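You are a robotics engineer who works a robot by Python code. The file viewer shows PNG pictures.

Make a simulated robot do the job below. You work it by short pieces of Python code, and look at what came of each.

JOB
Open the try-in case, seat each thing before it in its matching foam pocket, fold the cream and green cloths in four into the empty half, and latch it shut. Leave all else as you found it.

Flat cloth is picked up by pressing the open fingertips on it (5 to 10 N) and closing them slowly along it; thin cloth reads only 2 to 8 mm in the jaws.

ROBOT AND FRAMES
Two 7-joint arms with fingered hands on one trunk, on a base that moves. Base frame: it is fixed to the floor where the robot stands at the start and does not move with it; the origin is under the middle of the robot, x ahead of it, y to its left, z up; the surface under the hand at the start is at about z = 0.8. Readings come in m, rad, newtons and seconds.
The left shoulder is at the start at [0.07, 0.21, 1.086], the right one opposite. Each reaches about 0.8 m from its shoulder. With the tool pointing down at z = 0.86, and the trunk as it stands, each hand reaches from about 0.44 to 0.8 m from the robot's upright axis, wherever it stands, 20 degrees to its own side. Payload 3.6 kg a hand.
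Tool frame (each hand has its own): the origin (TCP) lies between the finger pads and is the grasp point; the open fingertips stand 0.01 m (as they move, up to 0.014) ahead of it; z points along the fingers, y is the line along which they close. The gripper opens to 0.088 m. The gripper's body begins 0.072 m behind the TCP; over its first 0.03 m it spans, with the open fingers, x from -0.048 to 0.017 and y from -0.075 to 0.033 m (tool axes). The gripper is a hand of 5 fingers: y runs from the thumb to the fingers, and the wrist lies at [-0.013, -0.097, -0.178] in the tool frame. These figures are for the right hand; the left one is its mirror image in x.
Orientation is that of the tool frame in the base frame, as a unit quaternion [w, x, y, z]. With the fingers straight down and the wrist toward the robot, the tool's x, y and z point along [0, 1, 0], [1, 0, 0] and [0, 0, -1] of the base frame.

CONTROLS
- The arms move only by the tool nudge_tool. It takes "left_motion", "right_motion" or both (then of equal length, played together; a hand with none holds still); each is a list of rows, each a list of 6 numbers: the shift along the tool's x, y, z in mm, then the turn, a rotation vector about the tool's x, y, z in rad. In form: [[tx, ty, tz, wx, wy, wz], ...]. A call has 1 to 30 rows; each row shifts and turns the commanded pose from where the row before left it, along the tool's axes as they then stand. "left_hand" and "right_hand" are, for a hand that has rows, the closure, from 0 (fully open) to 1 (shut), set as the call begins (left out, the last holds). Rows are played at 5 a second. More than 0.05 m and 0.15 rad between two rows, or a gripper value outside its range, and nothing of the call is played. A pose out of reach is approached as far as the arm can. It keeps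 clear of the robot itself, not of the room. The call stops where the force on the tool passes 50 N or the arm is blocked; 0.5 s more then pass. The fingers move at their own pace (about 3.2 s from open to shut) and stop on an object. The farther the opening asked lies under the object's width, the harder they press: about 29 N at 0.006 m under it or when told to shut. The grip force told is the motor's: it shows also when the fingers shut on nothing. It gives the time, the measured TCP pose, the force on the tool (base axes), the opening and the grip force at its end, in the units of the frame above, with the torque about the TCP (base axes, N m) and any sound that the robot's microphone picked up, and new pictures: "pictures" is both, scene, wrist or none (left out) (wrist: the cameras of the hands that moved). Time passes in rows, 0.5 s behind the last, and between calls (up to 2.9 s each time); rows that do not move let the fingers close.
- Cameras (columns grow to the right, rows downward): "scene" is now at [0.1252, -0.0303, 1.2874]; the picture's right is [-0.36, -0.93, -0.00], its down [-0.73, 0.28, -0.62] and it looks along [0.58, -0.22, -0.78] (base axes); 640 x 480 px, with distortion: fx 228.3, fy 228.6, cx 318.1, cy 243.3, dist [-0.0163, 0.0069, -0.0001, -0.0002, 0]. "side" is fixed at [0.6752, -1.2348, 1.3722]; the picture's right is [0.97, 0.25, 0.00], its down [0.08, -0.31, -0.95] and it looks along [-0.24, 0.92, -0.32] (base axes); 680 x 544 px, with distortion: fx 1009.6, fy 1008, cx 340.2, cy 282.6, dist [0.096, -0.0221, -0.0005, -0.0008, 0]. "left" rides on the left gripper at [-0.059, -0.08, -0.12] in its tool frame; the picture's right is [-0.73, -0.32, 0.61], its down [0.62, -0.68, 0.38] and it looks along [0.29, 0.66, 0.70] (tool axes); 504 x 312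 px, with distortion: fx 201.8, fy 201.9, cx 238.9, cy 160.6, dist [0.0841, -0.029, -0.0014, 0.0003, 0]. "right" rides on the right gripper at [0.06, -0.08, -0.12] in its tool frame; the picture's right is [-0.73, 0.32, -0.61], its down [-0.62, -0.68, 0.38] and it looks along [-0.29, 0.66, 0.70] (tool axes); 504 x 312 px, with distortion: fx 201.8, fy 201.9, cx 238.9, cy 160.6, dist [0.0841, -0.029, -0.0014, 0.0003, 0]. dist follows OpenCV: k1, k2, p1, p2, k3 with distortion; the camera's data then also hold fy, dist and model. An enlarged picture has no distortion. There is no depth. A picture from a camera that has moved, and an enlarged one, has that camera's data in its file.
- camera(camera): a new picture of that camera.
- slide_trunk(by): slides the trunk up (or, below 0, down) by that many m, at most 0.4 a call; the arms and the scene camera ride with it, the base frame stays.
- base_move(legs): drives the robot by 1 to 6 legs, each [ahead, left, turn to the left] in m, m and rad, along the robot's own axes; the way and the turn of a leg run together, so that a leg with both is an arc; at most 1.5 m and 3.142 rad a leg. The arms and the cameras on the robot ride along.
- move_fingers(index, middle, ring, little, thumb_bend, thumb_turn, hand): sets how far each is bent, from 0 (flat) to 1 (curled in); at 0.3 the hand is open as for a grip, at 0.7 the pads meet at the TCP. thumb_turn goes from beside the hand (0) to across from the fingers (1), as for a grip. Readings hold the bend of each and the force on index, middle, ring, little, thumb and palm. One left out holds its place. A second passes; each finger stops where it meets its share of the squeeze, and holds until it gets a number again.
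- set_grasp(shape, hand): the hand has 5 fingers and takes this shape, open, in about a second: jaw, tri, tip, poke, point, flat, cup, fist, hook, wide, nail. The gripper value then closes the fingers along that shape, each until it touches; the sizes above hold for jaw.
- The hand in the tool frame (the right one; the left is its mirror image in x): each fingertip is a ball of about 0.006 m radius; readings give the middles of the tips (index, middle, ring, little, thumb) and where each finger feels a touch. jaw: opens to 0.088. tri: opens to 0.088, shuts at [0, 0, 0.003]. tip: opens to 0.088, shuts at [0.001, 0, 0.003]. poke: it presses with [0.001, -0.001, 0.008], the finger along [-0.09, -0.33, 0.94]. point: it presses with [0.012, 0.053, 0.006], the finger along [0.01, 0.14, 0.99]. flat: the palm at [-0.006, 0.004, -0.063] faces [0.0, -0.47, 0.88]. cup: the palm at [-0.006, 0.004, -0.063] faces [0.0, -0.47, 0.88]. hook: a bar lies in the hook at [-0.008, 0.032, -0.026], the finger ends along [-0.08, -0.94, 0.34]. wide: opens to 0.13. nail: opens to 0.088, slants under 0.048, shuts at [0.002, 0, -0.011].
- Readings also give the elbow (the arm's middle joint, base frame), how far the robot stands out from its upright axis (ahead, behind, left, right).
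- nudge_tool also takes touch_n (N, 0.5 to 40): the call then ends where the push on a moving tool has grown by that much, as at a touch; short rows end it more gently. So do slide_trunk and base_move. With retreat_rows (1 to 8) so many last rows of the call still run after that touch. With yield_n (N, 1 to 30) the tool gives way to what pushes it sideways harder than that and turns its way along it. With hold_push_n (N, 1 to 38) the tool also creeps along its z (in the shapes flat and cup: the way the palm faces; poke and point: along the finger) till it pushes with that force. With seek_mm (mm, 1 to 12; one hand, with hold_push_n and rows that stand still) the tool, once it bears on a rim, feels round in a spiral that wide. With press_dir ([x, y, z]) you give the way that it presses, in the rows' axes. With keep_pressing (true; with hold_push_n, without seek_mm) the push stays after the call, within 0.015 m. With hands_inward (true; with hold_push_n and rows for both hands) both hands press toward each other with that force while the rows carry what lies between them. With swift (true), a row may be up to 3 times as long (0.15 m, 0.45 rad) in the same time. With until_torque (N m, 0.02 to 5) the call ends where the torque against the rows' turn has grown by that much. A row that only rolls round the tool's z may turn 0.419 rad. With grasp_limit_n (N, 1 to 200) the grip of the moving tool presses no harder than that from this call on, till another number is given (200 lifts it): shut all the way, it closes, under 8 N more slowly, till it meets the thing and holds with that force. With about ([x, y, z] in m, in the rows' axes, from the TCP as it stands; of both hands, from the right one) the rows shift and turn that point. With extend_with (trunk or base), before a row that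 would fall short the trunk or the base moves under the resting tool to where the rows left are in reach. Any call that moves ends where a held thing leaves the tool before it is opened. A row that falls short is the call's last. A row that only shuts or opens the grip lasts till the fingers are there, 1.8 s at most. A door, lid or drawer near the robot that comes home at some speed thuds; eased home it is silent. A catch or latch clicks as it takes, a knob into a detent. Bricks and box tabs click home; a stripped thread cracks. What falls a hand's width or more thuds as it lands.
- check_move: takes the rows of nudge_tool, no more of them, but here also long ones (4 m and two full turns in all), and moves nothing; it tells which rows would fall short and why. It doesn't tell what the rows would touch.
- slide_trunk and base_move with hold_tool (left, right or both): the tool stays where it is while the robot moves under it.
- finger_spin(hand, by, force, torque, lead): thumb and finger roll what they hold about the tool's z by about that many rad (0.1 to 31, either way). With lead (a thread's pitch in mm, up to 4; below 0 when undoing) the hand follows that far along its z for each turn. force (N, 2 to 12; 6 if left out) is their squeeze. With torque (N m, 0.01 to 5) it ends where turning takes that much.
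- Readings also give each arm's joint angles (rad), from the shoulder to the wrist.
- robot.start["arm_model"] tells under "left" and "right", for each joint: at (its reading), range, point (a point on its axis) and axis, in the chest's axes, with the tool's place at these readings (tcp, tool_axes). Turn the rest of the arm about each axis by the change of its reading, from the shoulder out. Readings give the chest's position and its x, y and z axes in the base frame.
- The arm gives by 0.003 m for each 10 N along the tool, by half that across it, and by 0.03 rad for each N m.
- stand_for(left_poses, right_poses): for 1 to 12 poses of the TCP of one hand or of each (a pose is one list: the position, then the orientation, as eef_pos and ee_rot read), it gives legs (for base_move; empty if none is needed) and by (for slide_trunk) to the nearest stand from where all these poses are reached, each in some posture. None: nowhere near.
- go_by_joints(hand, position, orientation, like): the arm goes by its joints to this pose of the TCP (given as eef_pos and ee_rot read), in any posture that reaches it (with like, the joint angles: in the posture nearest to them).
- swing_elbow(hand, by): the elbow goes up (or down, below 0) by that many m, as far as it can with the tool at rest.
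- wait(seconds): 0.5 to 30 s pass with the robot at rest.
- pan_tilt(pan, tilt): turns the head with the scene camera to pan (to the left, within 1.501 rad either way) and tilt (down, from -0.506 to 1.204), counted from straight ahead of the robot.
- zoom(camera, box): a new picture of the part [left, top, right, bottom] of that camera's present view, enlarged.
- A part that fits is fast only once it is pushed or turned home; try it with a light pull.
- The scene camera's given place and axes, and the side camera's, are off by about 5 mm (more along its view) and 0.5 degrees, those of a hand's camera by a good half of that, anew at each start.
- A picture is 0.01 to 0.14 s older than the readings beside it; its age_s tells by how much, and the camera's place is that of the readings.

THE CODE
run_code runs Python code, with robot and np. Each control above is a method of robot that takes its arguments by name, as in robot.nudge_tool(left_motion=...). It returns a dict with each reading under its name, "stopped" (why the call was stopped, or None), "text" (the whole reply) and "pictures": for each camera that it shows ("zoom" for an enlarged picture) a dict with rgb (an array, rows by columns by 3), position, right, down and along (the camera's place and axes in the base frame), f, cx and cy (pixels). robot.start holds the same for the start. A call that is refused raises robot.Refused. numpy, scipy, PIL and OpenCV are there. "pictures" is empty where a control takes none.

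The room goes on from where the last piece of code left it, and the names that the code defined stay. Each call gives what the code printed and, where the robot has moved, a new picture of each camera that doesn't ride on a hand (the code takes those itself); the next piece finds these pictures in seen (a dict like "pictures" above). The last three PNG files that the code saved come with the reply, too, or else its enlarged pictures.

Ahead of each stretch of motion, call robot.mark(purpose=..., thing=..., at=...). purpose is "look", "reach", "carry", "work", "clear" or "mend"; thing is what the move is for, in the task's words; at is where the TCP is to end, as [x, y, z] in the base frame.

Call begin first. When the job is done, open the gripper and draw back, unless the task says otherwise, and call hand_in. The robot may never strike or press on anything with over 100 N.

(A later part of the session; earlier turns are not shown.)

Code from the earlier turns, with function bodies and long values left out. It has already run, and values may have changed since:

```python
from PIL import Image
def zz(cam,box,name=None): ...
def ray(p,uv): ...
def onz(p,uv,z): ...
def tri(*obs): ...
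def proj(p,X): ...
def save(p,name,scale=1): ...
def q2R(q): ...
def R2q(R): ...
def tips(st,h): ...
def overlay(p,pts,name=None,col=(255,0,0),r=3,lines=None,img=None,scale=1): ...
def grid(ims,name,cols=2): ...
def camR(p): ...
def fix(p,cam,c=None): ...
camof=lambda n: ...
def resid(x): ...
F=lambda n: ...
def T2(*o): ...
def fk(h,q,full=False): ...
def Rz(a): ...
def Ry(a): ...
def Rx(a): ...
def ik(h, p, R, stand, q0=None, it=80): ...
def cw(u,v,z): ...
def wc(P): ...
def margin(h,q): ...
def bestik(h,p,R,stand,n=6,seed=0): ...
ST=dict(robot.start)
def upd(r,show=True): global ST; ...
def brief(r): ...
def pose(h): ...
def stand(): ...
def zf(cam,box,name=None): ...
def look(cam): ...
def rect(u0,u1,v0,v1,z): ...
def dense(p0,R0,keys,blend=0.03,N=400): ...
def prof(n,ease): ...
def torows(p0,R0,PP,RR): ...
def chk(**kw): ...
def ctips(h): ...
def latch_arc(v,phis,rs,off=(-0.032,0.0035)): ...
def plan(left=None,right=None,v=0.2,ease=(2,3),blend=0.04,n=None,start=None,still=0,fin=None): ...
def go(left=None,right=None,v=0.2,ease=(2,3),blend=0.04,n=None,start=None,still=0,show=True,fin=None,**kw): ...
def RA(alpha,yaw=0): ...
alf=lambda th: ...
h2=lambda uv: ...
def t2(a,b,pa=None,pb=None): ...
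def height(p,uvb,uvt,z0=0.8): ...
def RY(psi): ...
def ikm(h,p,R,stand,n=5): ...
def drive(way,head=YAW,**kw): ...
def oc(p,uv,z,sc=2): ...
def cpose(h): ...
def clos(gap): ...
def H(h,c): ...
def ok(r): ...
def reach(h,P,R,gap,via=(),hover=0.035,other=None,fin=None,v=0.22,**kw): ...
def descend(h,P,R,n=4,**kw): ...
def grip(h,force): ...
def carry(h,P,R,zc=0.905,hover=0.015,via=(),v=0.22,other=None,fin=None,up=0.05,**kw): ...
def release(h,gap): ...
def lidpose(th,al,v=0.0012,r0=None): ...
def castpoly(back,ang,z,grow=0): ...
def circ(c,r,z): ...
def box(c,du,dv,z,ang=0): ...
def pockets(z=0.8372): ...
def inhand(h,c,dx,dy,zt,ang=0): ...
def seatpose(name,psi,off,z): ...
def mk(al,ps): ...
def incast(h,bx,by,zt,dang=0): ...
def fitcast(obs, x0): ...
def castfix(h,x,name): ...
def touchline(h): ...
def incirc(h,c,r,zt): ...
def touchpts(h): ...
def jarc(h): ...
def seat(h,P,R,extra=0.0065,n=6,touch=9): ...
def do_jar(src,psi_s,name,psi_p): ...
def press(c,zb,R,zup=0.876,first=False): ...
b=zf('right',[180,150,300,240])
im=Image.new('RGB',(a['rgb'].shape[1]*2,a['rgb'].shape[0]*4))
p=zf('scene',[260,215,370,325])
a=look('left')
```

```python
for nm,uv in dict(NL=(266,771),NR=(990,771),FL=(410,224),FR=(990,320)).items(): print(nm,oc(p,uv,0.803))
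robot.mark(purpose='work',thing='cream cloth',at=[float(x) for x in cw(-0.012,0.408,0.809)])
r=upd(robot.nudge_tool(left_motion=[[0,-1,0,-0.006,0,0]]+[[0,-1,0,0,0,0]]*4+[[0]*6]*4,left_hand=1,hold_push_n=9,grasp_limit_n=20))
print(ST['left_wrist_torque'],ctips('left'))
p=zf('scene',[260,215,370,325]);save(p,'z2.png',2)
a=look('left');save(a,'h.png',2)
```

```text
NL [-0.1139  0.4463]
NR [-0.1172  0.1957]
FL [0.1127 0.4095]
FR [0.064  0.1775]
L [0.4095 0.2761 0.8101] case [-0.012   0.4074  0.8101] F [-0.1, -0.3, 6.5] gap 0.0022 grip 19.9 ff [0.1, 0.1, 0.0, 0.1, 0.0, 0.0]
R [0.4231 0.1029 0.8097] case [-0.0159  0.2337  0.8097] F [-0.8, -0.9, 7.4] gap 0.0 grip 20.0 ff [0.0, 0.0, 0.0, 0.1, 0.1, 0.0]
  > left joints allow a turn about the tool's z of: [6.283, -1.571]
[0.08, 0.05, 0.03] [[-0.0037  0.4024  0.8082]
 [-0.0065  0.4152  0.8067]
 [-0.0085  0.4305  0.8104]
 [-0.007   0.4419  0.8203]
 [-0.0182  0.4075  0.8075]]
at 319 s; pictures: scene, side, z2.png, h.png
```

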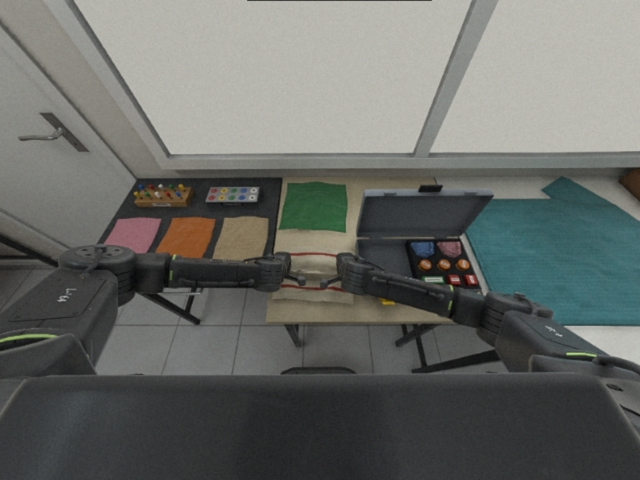

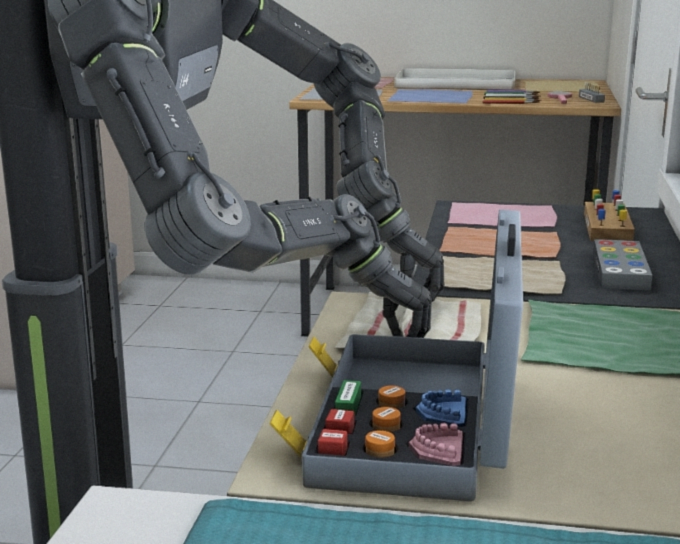

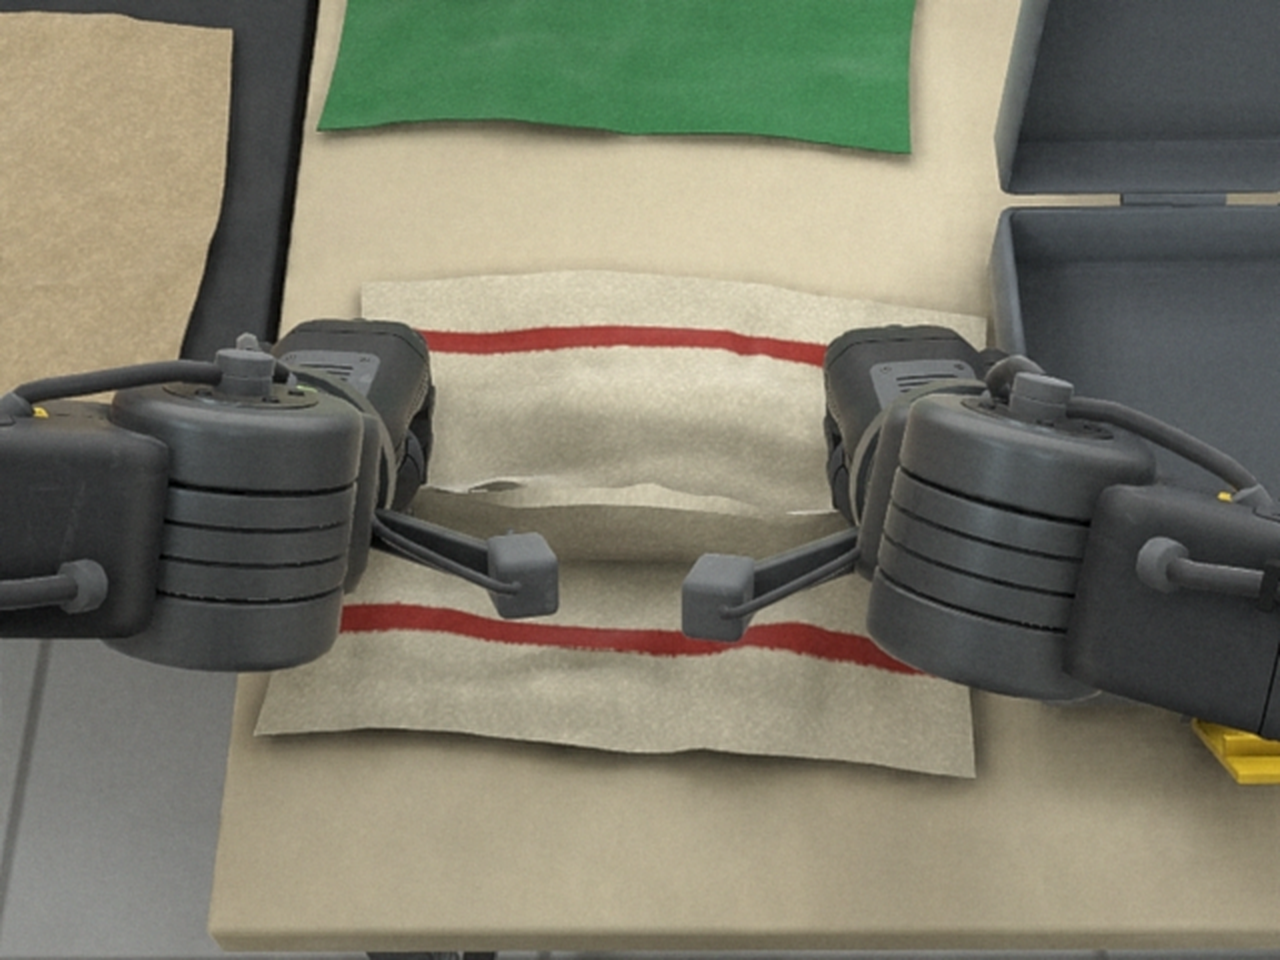

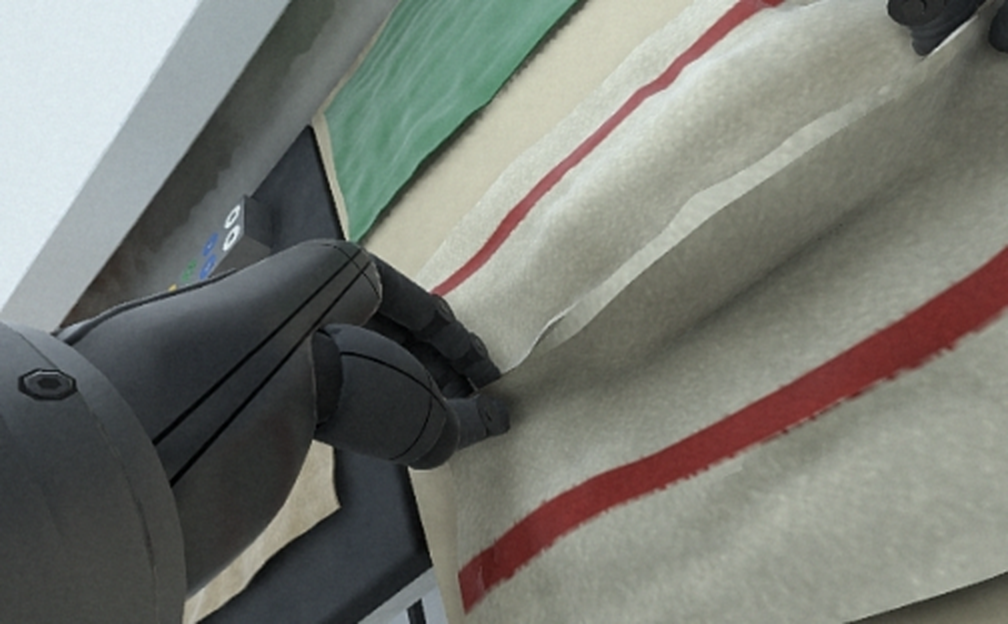

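```python
for nm,uv in dict(NL=(254,736),NR=(976,777),FL=(362,282),FR=(986,316)).items(): print(nm,oc(p,uv,0.803))
kl=[(cw(-0.006,0.408,0.85),RA(90,-3)),(cw(0.035,0.409,0.925),RA(86,-3))];kr=[(cw(-0.008,0.234,0.85),RA(90,3)),(cw(0.035,0.233,0.925),RA(86,3))]
r=chk(left=kl,right=kr,v=0.09)
if 'every row' in r['text']:
    robot.mark(purpose='work',thing='cream cloth',at=[float(x) for x in kr[-1][0]])
    go(left=kl,right=kr,v=0.09)
p=zf('side',[310,250,510,370]);save(p,'z.png',2)
p=zf('scene',[260,215,370,325]);save(p,'z2.png',2)
a=look('left');b=look('right')
im=Image.new('RGB',(1008,1248))
im.paste(overlay(a,None,scale=2),(0,0));im.paste(overlay(b,None,scale=2),(0,624));im.save('h.png')
```

```text
NL [-0.101   0.4517]
NR [-0.1188  0.2009]
FL [0.0853 0.4271]
FR [0.0661 0.179 ]
10 rows: every row is in reach
left fingertips at the last pose, as now bent (base frame): [[0.465, 0.279, 0.922], [0.461, 0.292, 0.921], [0.457, 0.307, 0.924], [0.457, 0.319, 0.934], [0.45, 0.283, 0.921]]
right fingertips at the last pose, as now bent (base frame): [[0.474, 0.113, 0.921], [0.476, 0.097, 0.921], [0.477, 0.085, 0.924], [0.479, 0.073, 0.934], [0.462, 0.106, 0.92]]
L [0.4565 0.2833 0.9243] case [0.0354 0.4098 0.9243] F [0.0, -0.8, -0.5] gap 0.002 grip 19.9 ff [0.1, 0.0, 0.1, 0.0, 0.0, 0.0]
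R [0.4743 0.1074 0.9245] case [0.0355 0.233  0.9245] F [0.2, -1.0, -1.2] gap 0.0 grip 20.1 ff [0.0, 0.1, 0.0, 0.0, 0.0, 0.1]
  > left joints allow a turn about the tool's z of: [1.047, -1.745]
  > right joints allow a turn about the tool's z of: [0.0, -3.316]
  err left [ 0.353   0.8513 -0.7   ] mm  q [1.173, 0.702, -1.735, 1.979, 0.372, -1.22, 1.546]
  err right [ 0.5199  0.0658 -0.5   ] mm  q [0.75, 0.592, -1.234, 1.948, 0.234, -1.365, 1.201]
at 323 s; pictures: scene, side, z.png, z2.png, h.png
```

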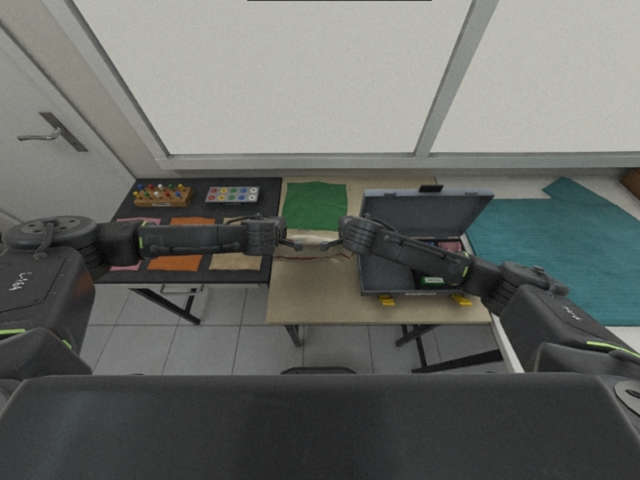

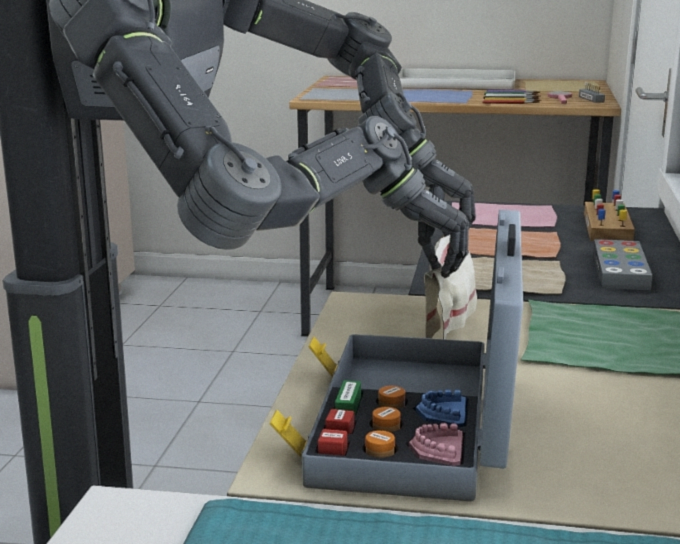

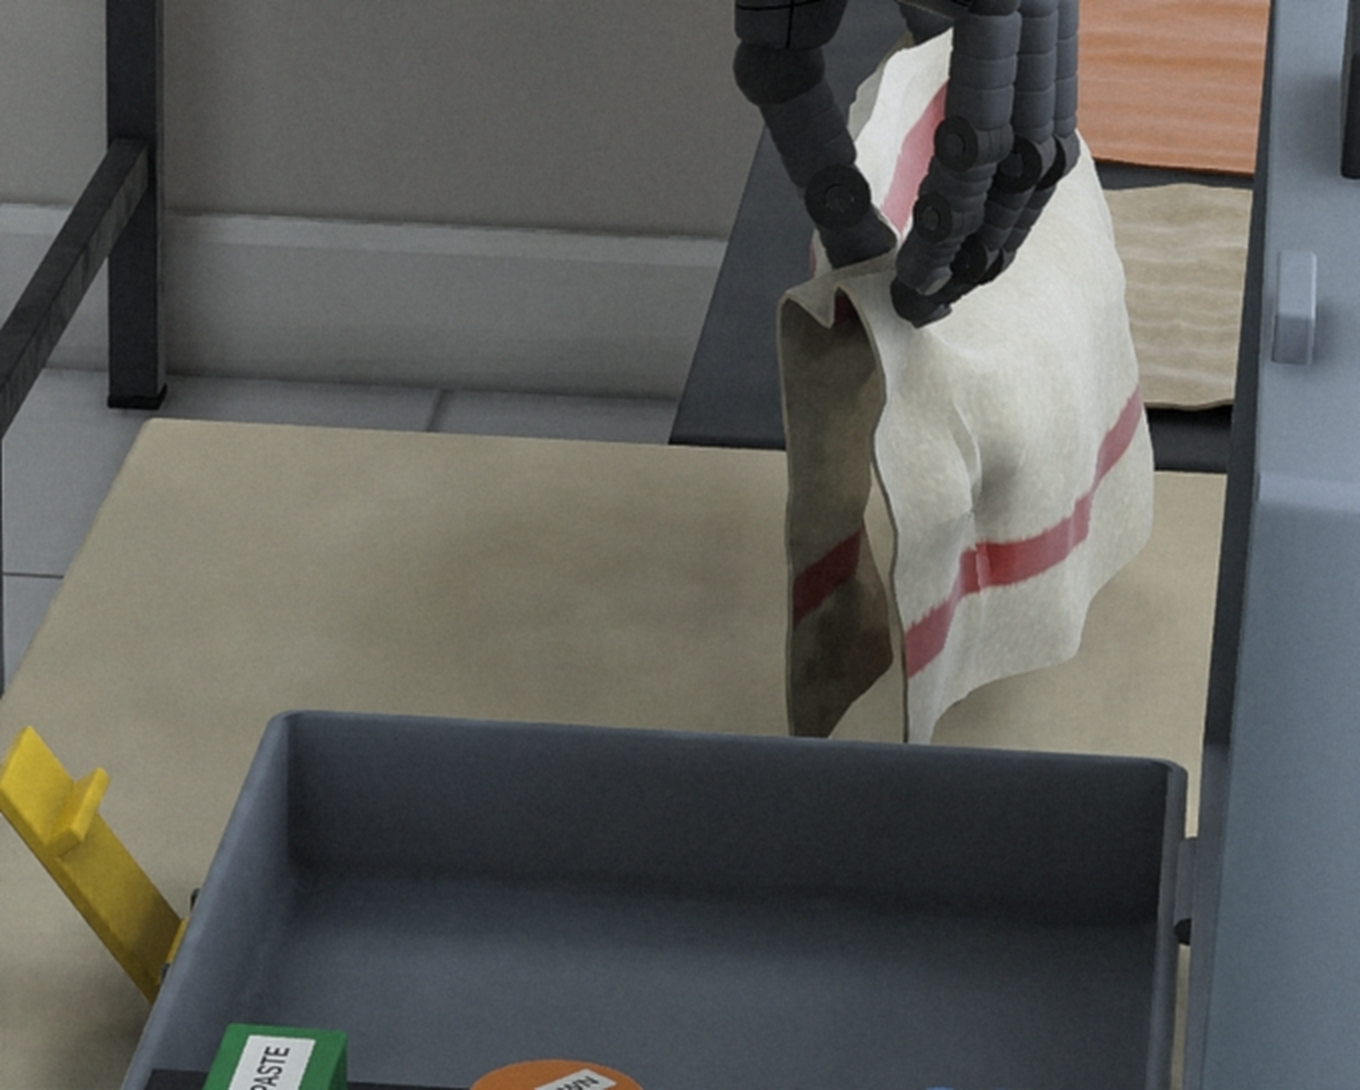

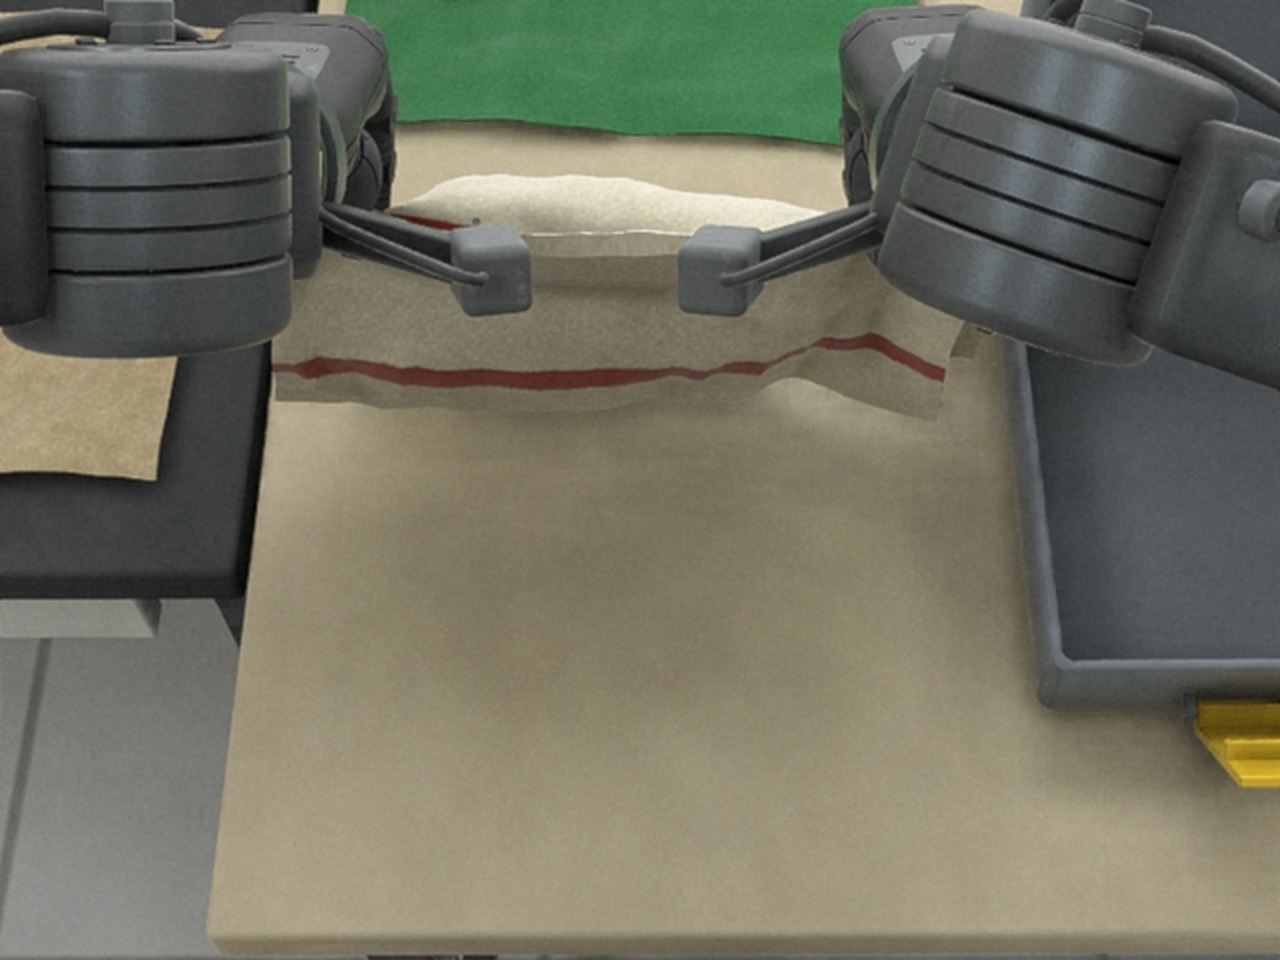

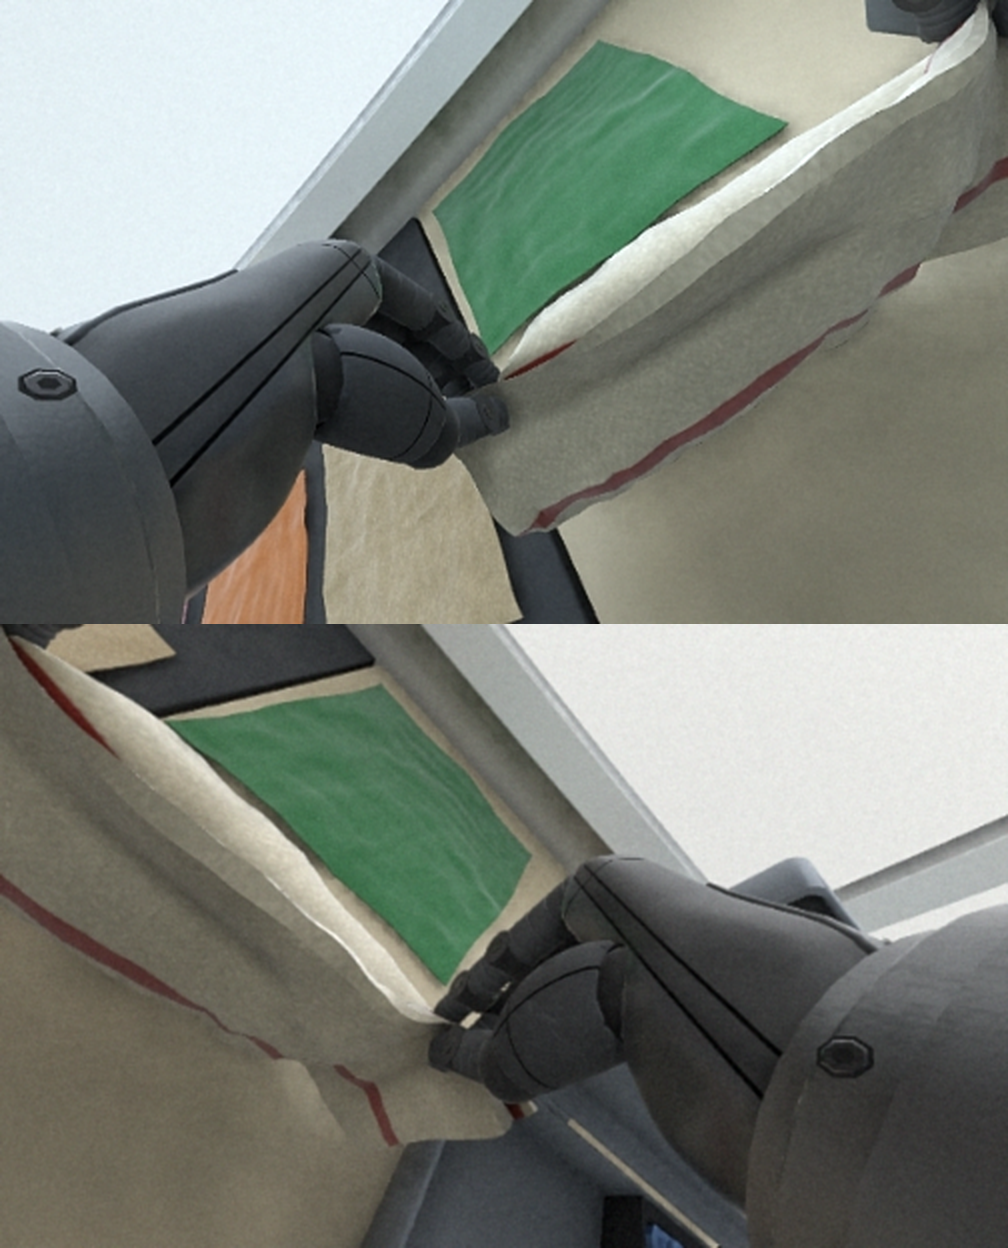

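```python
def longrows(h,keys,start=None):
    p,R=start or pose(h)
    return torows(p,R,[k[0] for k in keys],[k[1] for k in keys])
def chk2(left=None,right=None,pr=True):
    m={}
    if left: m['left_motion']=longrows('left',left)
    if right: m['right_motion']=longrows('right',right)
    r=robot.check_move(**m)
    if pr: print('   ',' | '.join(l for l in r['text'].split('\n') if 'fingertips' not in l))
    return r
kl=[(cw(0.03,0.409,0.905),RA(84,-3)),(cw(-0.03,0.409,0.855),RA(70,-3)),(cw(-0.09,0.409,0.818),RA(60,-3))]
kr=[(cw(0.03,0.233,0.905),RA(84,3)),(cw(-0.03,0.233,0.855),RA(70,3)),(cw(-0.09,0.233,0.818),RA(60,3))]
chk2(kl,kr)
for far in('left','right'):
  for uc in(-0.04,0.0):
    for s in(0.075,0.085,0.095):
        ul=uc+(s/2 if far=='left' else -s/2);ur=2*uc-ul
        a=[(cw(ul,0.42,0.87),RA(85,-45)),(cw(ul,0.40,0.86),RY(-90)),(cw(ul,0.321,0.84),RY(-90)),(cw(ul,0.321,0.81),RY(-90)),(cw(ul,0.321,0.94),RY(-90))]
        b=[(cw(ur,0.23,0.89),RA(85,45)),(cw(ur,0.24,0.88),RY(90)),(cw(ur,0.321,0.84),RY(90)),(cw(ur,0.321,0.81),RY(90)),(cw(ur,0.321,0.94),RY(90))]
        print(far,uc,s);chk2(a,b)
```

```text
every row is in reach
left -0.04 0.075
    every row is in reach
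left -0.04 0.085
    every row is in reach
left -0.04 0.095
    every row is in reach
left 0.0 0.075
    every row is in reach
left 0.0 0.085
    every row is in reach
left 0.0 0.095
    every row is in reach
right -0.04 0.075
    every row is in reach
right -0.04 0.085
    every row is in reach
right -0.04 0.095
    every row is in reach
right 0.0 0.075
    every row is in reach
right 0.0 0.085
    every row is in reach
right 0.0 0.095
    every row is in reach
at 323 s; pictures: scene, side
```

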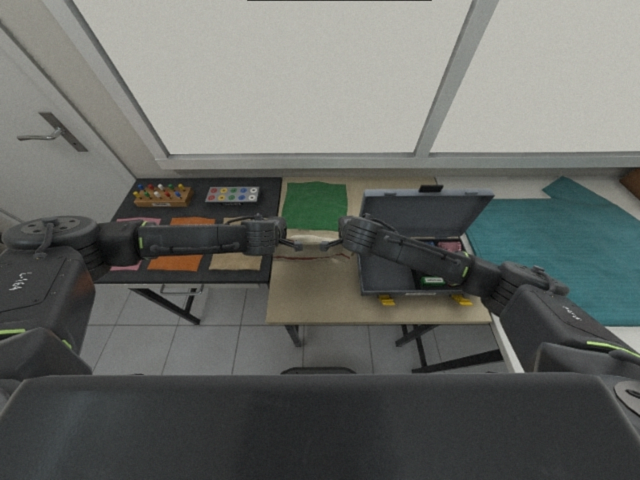

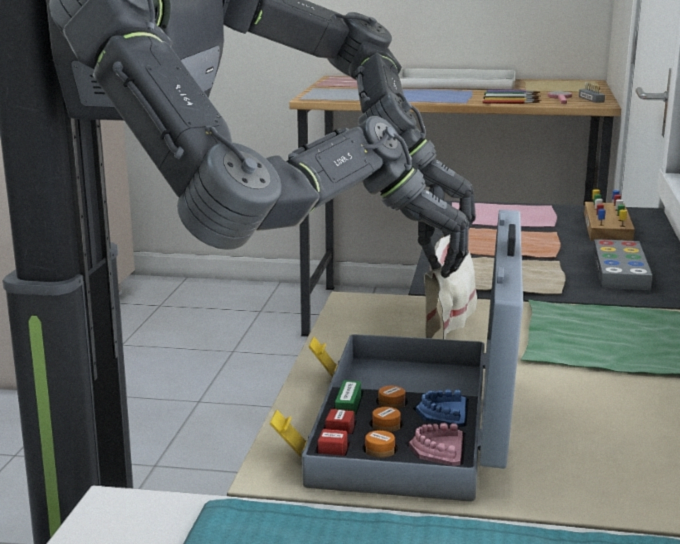

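```python
def laykeys(v,psi,u0=0.035):
    return [(cw(u0-0.004,v,0.906),RA(84,psi)),(cw(u0-0.03,v,0.885),RA(79,psi)),(cw(u0-0.075,v,0.85),RA(69,psi)),(cw(u0-0.11,v,0.828),RA(63,psi)),(cw(u0-0.128,v,0.821),RA(61,psi))]
kl=laykeys(0.410,-3);kr=laykeys(0.232,3)
r=chk(left=kl,right=kr,v=0.08,blend=0.02)
if 'every row' in r['text']:
    robot.mark(purpose='work',thing='cream cloth',at=[float(x) for x in kr[-1][0]])
    go(left=kl,right=kr,v=0.08,blend=0.02)
p=zf('side',[290,250,490,370]);save(p,'z.png',2)
p=zf('scene',[260,215,370,325]);save(p,'z2.png',2)
a=look('left');b=look('right')
im=Image.new('RGB',(1008,1248))
im.paste(overlay(a,None,scale=2),(0,0));im.paste(overlay(b,None,scale=2),(0,624));im.save('h.png')
```

```text
14 rows: every row is in reach
left fingertips at the last pose, as now bent (base frame): [[0.337, 0.266, 0.822], [0.336, 0.28, 0.819], [0.33, 0.294, 0.821], [0.325, 0.306, 0.83], [0.325, 0.27, 0.815]]
right fingertips at the last pose, as now bent (base frame): [[0.348, 0.099, 0.818], [0.351, 0.083, 0.818], [0.349, 0.07, 0.82], [0.347, 0.058, 0.829], [0.337, 0.092, 0.812]]
L [0.3294 0.2706 0.8202] case [-0.0923  0.4099  0.8202] F [-0.3, -0.4, 2.3] gap 0.002 grip 20.2 ff [0.0, 0.0, 0.1, 0.0, 0.0, 0.0]
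R [0.3458 0.0928 0.821 ] case [-0.0938  0.2314  0.821 ] F [1.8, -1.9, -0.7] gap 0.0 grip 20.0 ff [0.0, 0.0, 0.0, 0.0, 0.1, 0.1]
  > left joints allow a turn about the tool's z of: [2.094, -1.396]
  > right joints allow a turn about the tool's z of: [1.222, -2.094]
  err left [ 0.7092 -0.0196 -0.8   ] mm  q [0.421, 0.703, -1.669, 1.936, -0.824, -1.344, 1.855]
  err right [-0.7243 -0.7152  0.    ] mm  q [0.175, 0.627, -1.37, 1.915, -0.911, -1.21, 1.676]
at 326 s; pictures: scene, side, z.png, z2.png, h.png
```

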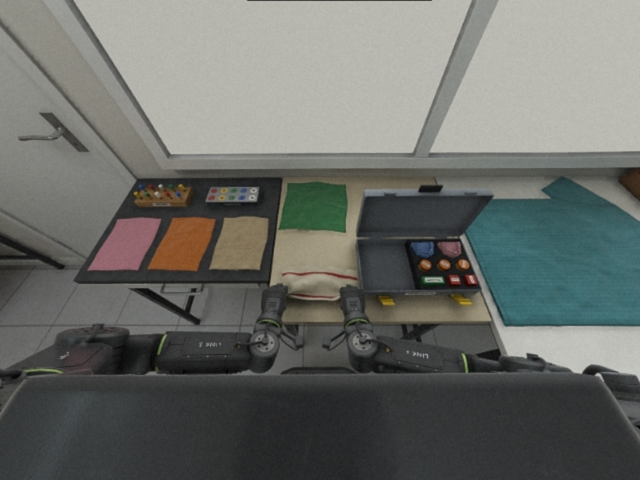

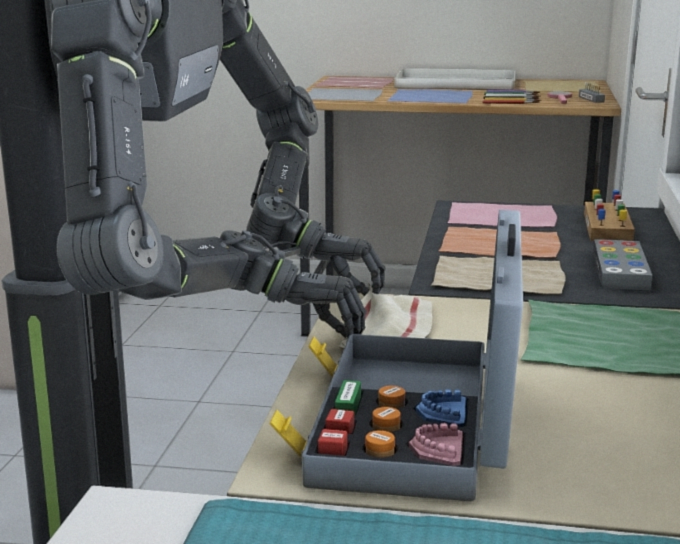

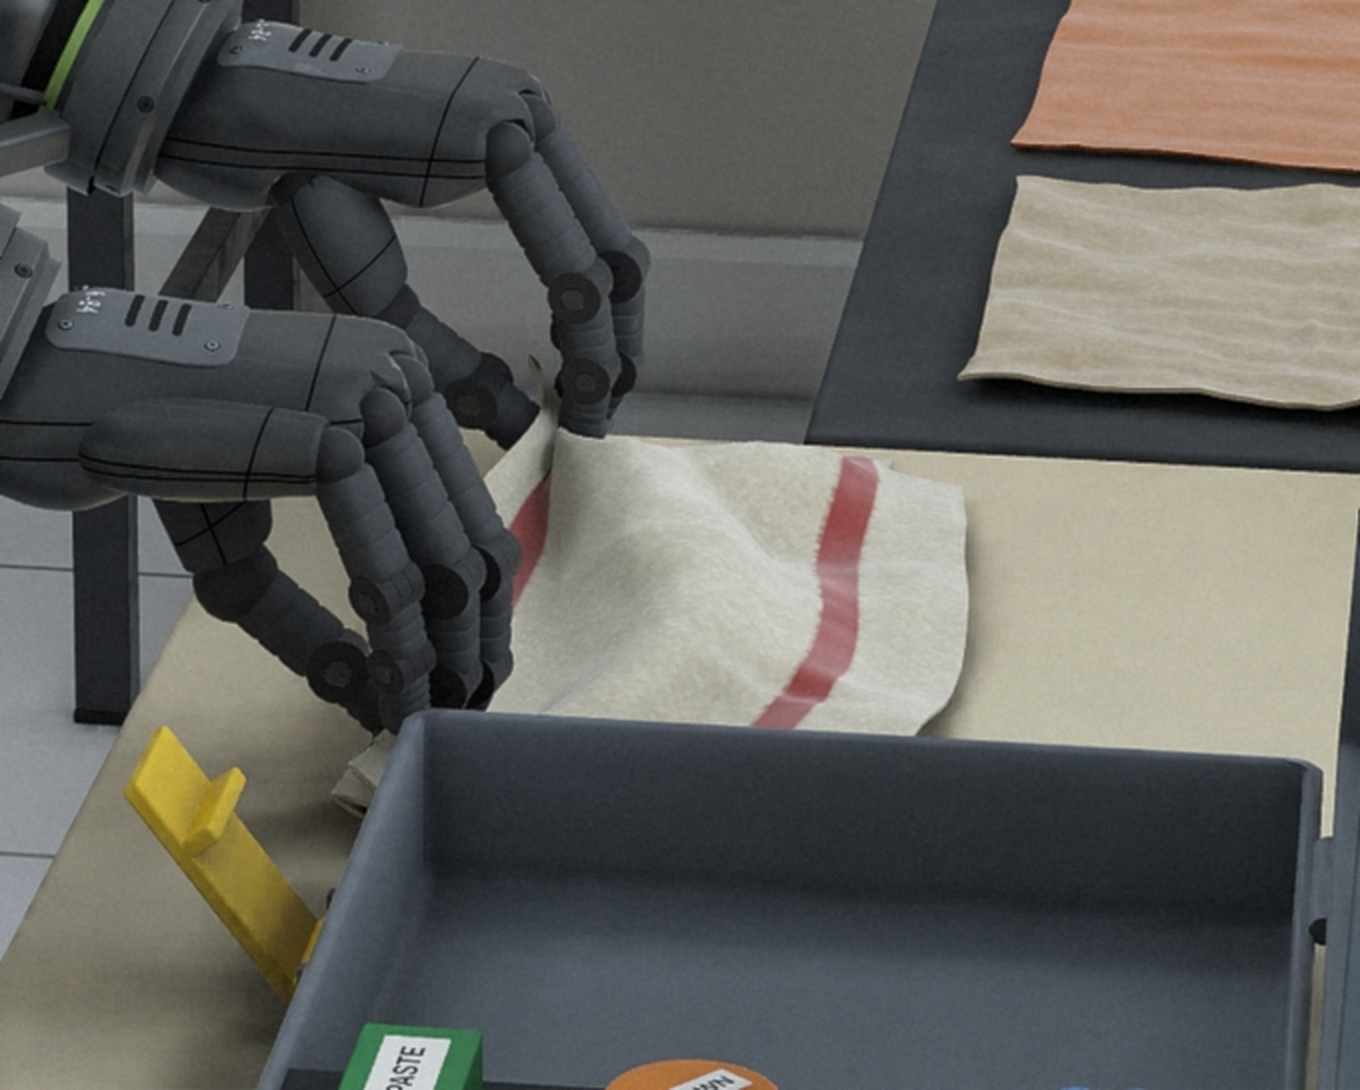

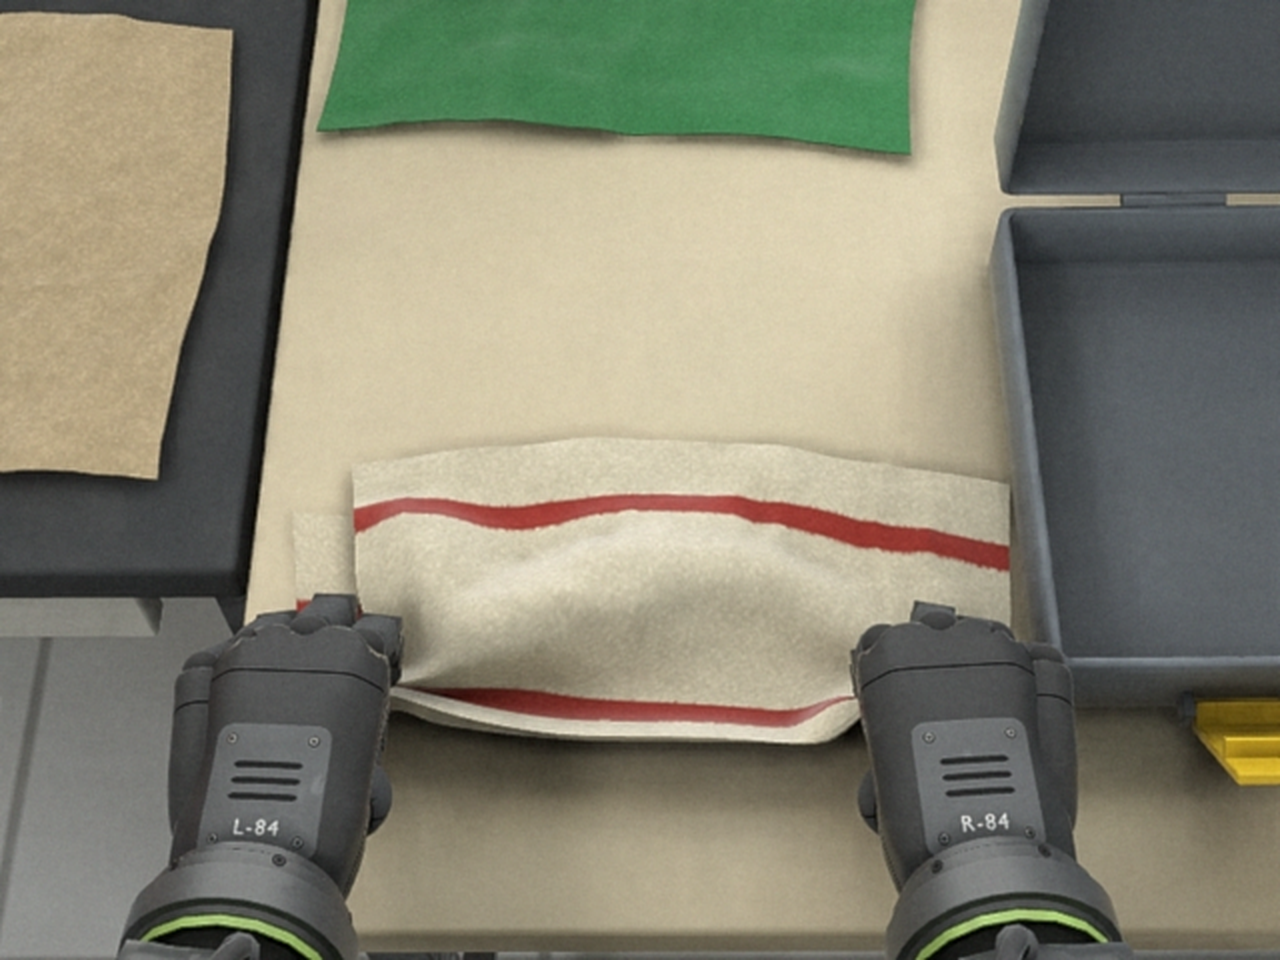

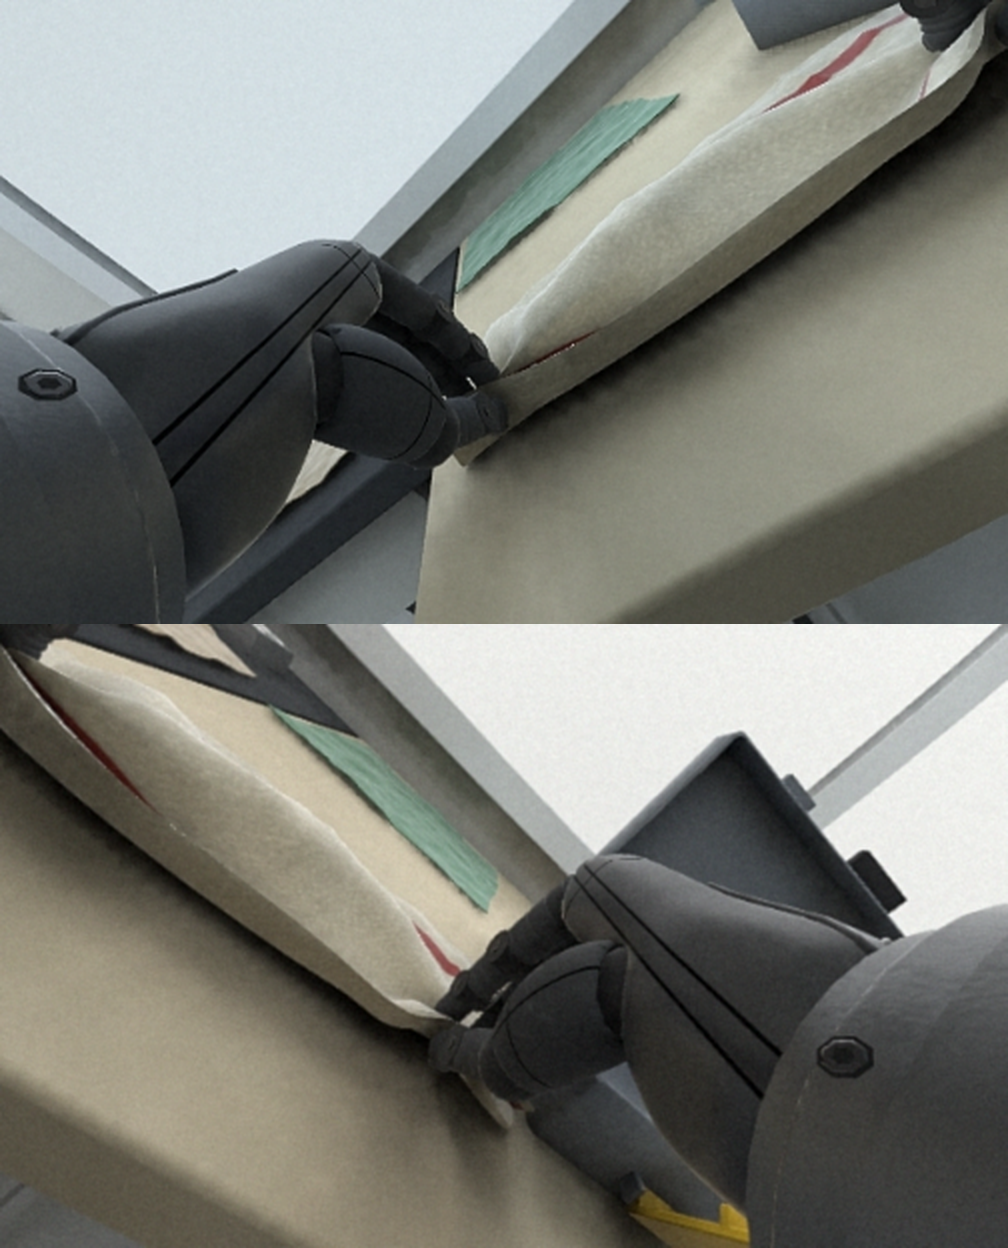

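```python
kl=[(cw(-0.094,0.410,0.824),RA(62,-3))];kr=[(cw(-0.095,0.232,0.825),RA(62,3))]
robot.mark(purpose='clear',thing='cream cloth',at=[float(x) for x in cw(-0.12,0.225,0.88)])
go(left=kl,right=kr,n=3,ease=(1,1),left_hand=clos(0.034),right_hand=clos(0.034),show=False)
kl=[(cw(-0.108,0.412,0.845),RA(64,-3)),(cw(-0.115,0.425,0.885),RA(70,-15))];kr=[(cw(-0.109,0.231,0.845),RA(64,3)),(cw(-0.12,0.225,0.89),RA(70,15))]
go(left=kl,right=kr,v=0.1,blend=0.02)
p=zf('side',[290,250,490,370]);save(p,'z.png',2)
p=zf('scene',[260,230,370,325]);save(p,'z2.png',2)
a=look('left');b=look('right')
im=Image.new('RGB',(1008,1248))
im.paste(overlay(a,None,scale=2),(0,0));im.paste(overlay(b,None,scale=2),(0,624));im.save('h.png')
```

```text
L [0.3053 0.2836 0.8845] case [-0.115   0.4253  0.8845] F [-0.7, 0.1, 0.2] gap 0.0335 grip 0.0 ff [0.0, 0.0, 0.0, 0.0, 0.0, 0.0]
R [0.3206 0.0841 0.8896] case [-0.1197  0.2252  0.8896] F [0.1, -1.1, -1.1] gap 0.0339 grip 0.0 ff [0.1, 0.0, 0.1, 0.1, 0.1, 0.0]
  > left joints allow a turn about the tool's z of: [1.571, -1.222]
  > right joints allow a turn about the tool's z of: [1.222, -1.92]
  err left [ 0.0013  0.26   -0.5   ] mm  q [0.325, 0.953, -1.428, 2.299, -0.567, -1.115, 1.487]
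  err right [ 0.2385  0.2547 -0.4   ] mm  q [0.138, 0.81, -1.229, 2.297, -0.553, -1.129, 1.285]
at 329 s; pictures: scene, side, z.png, z2.png, h.png
```

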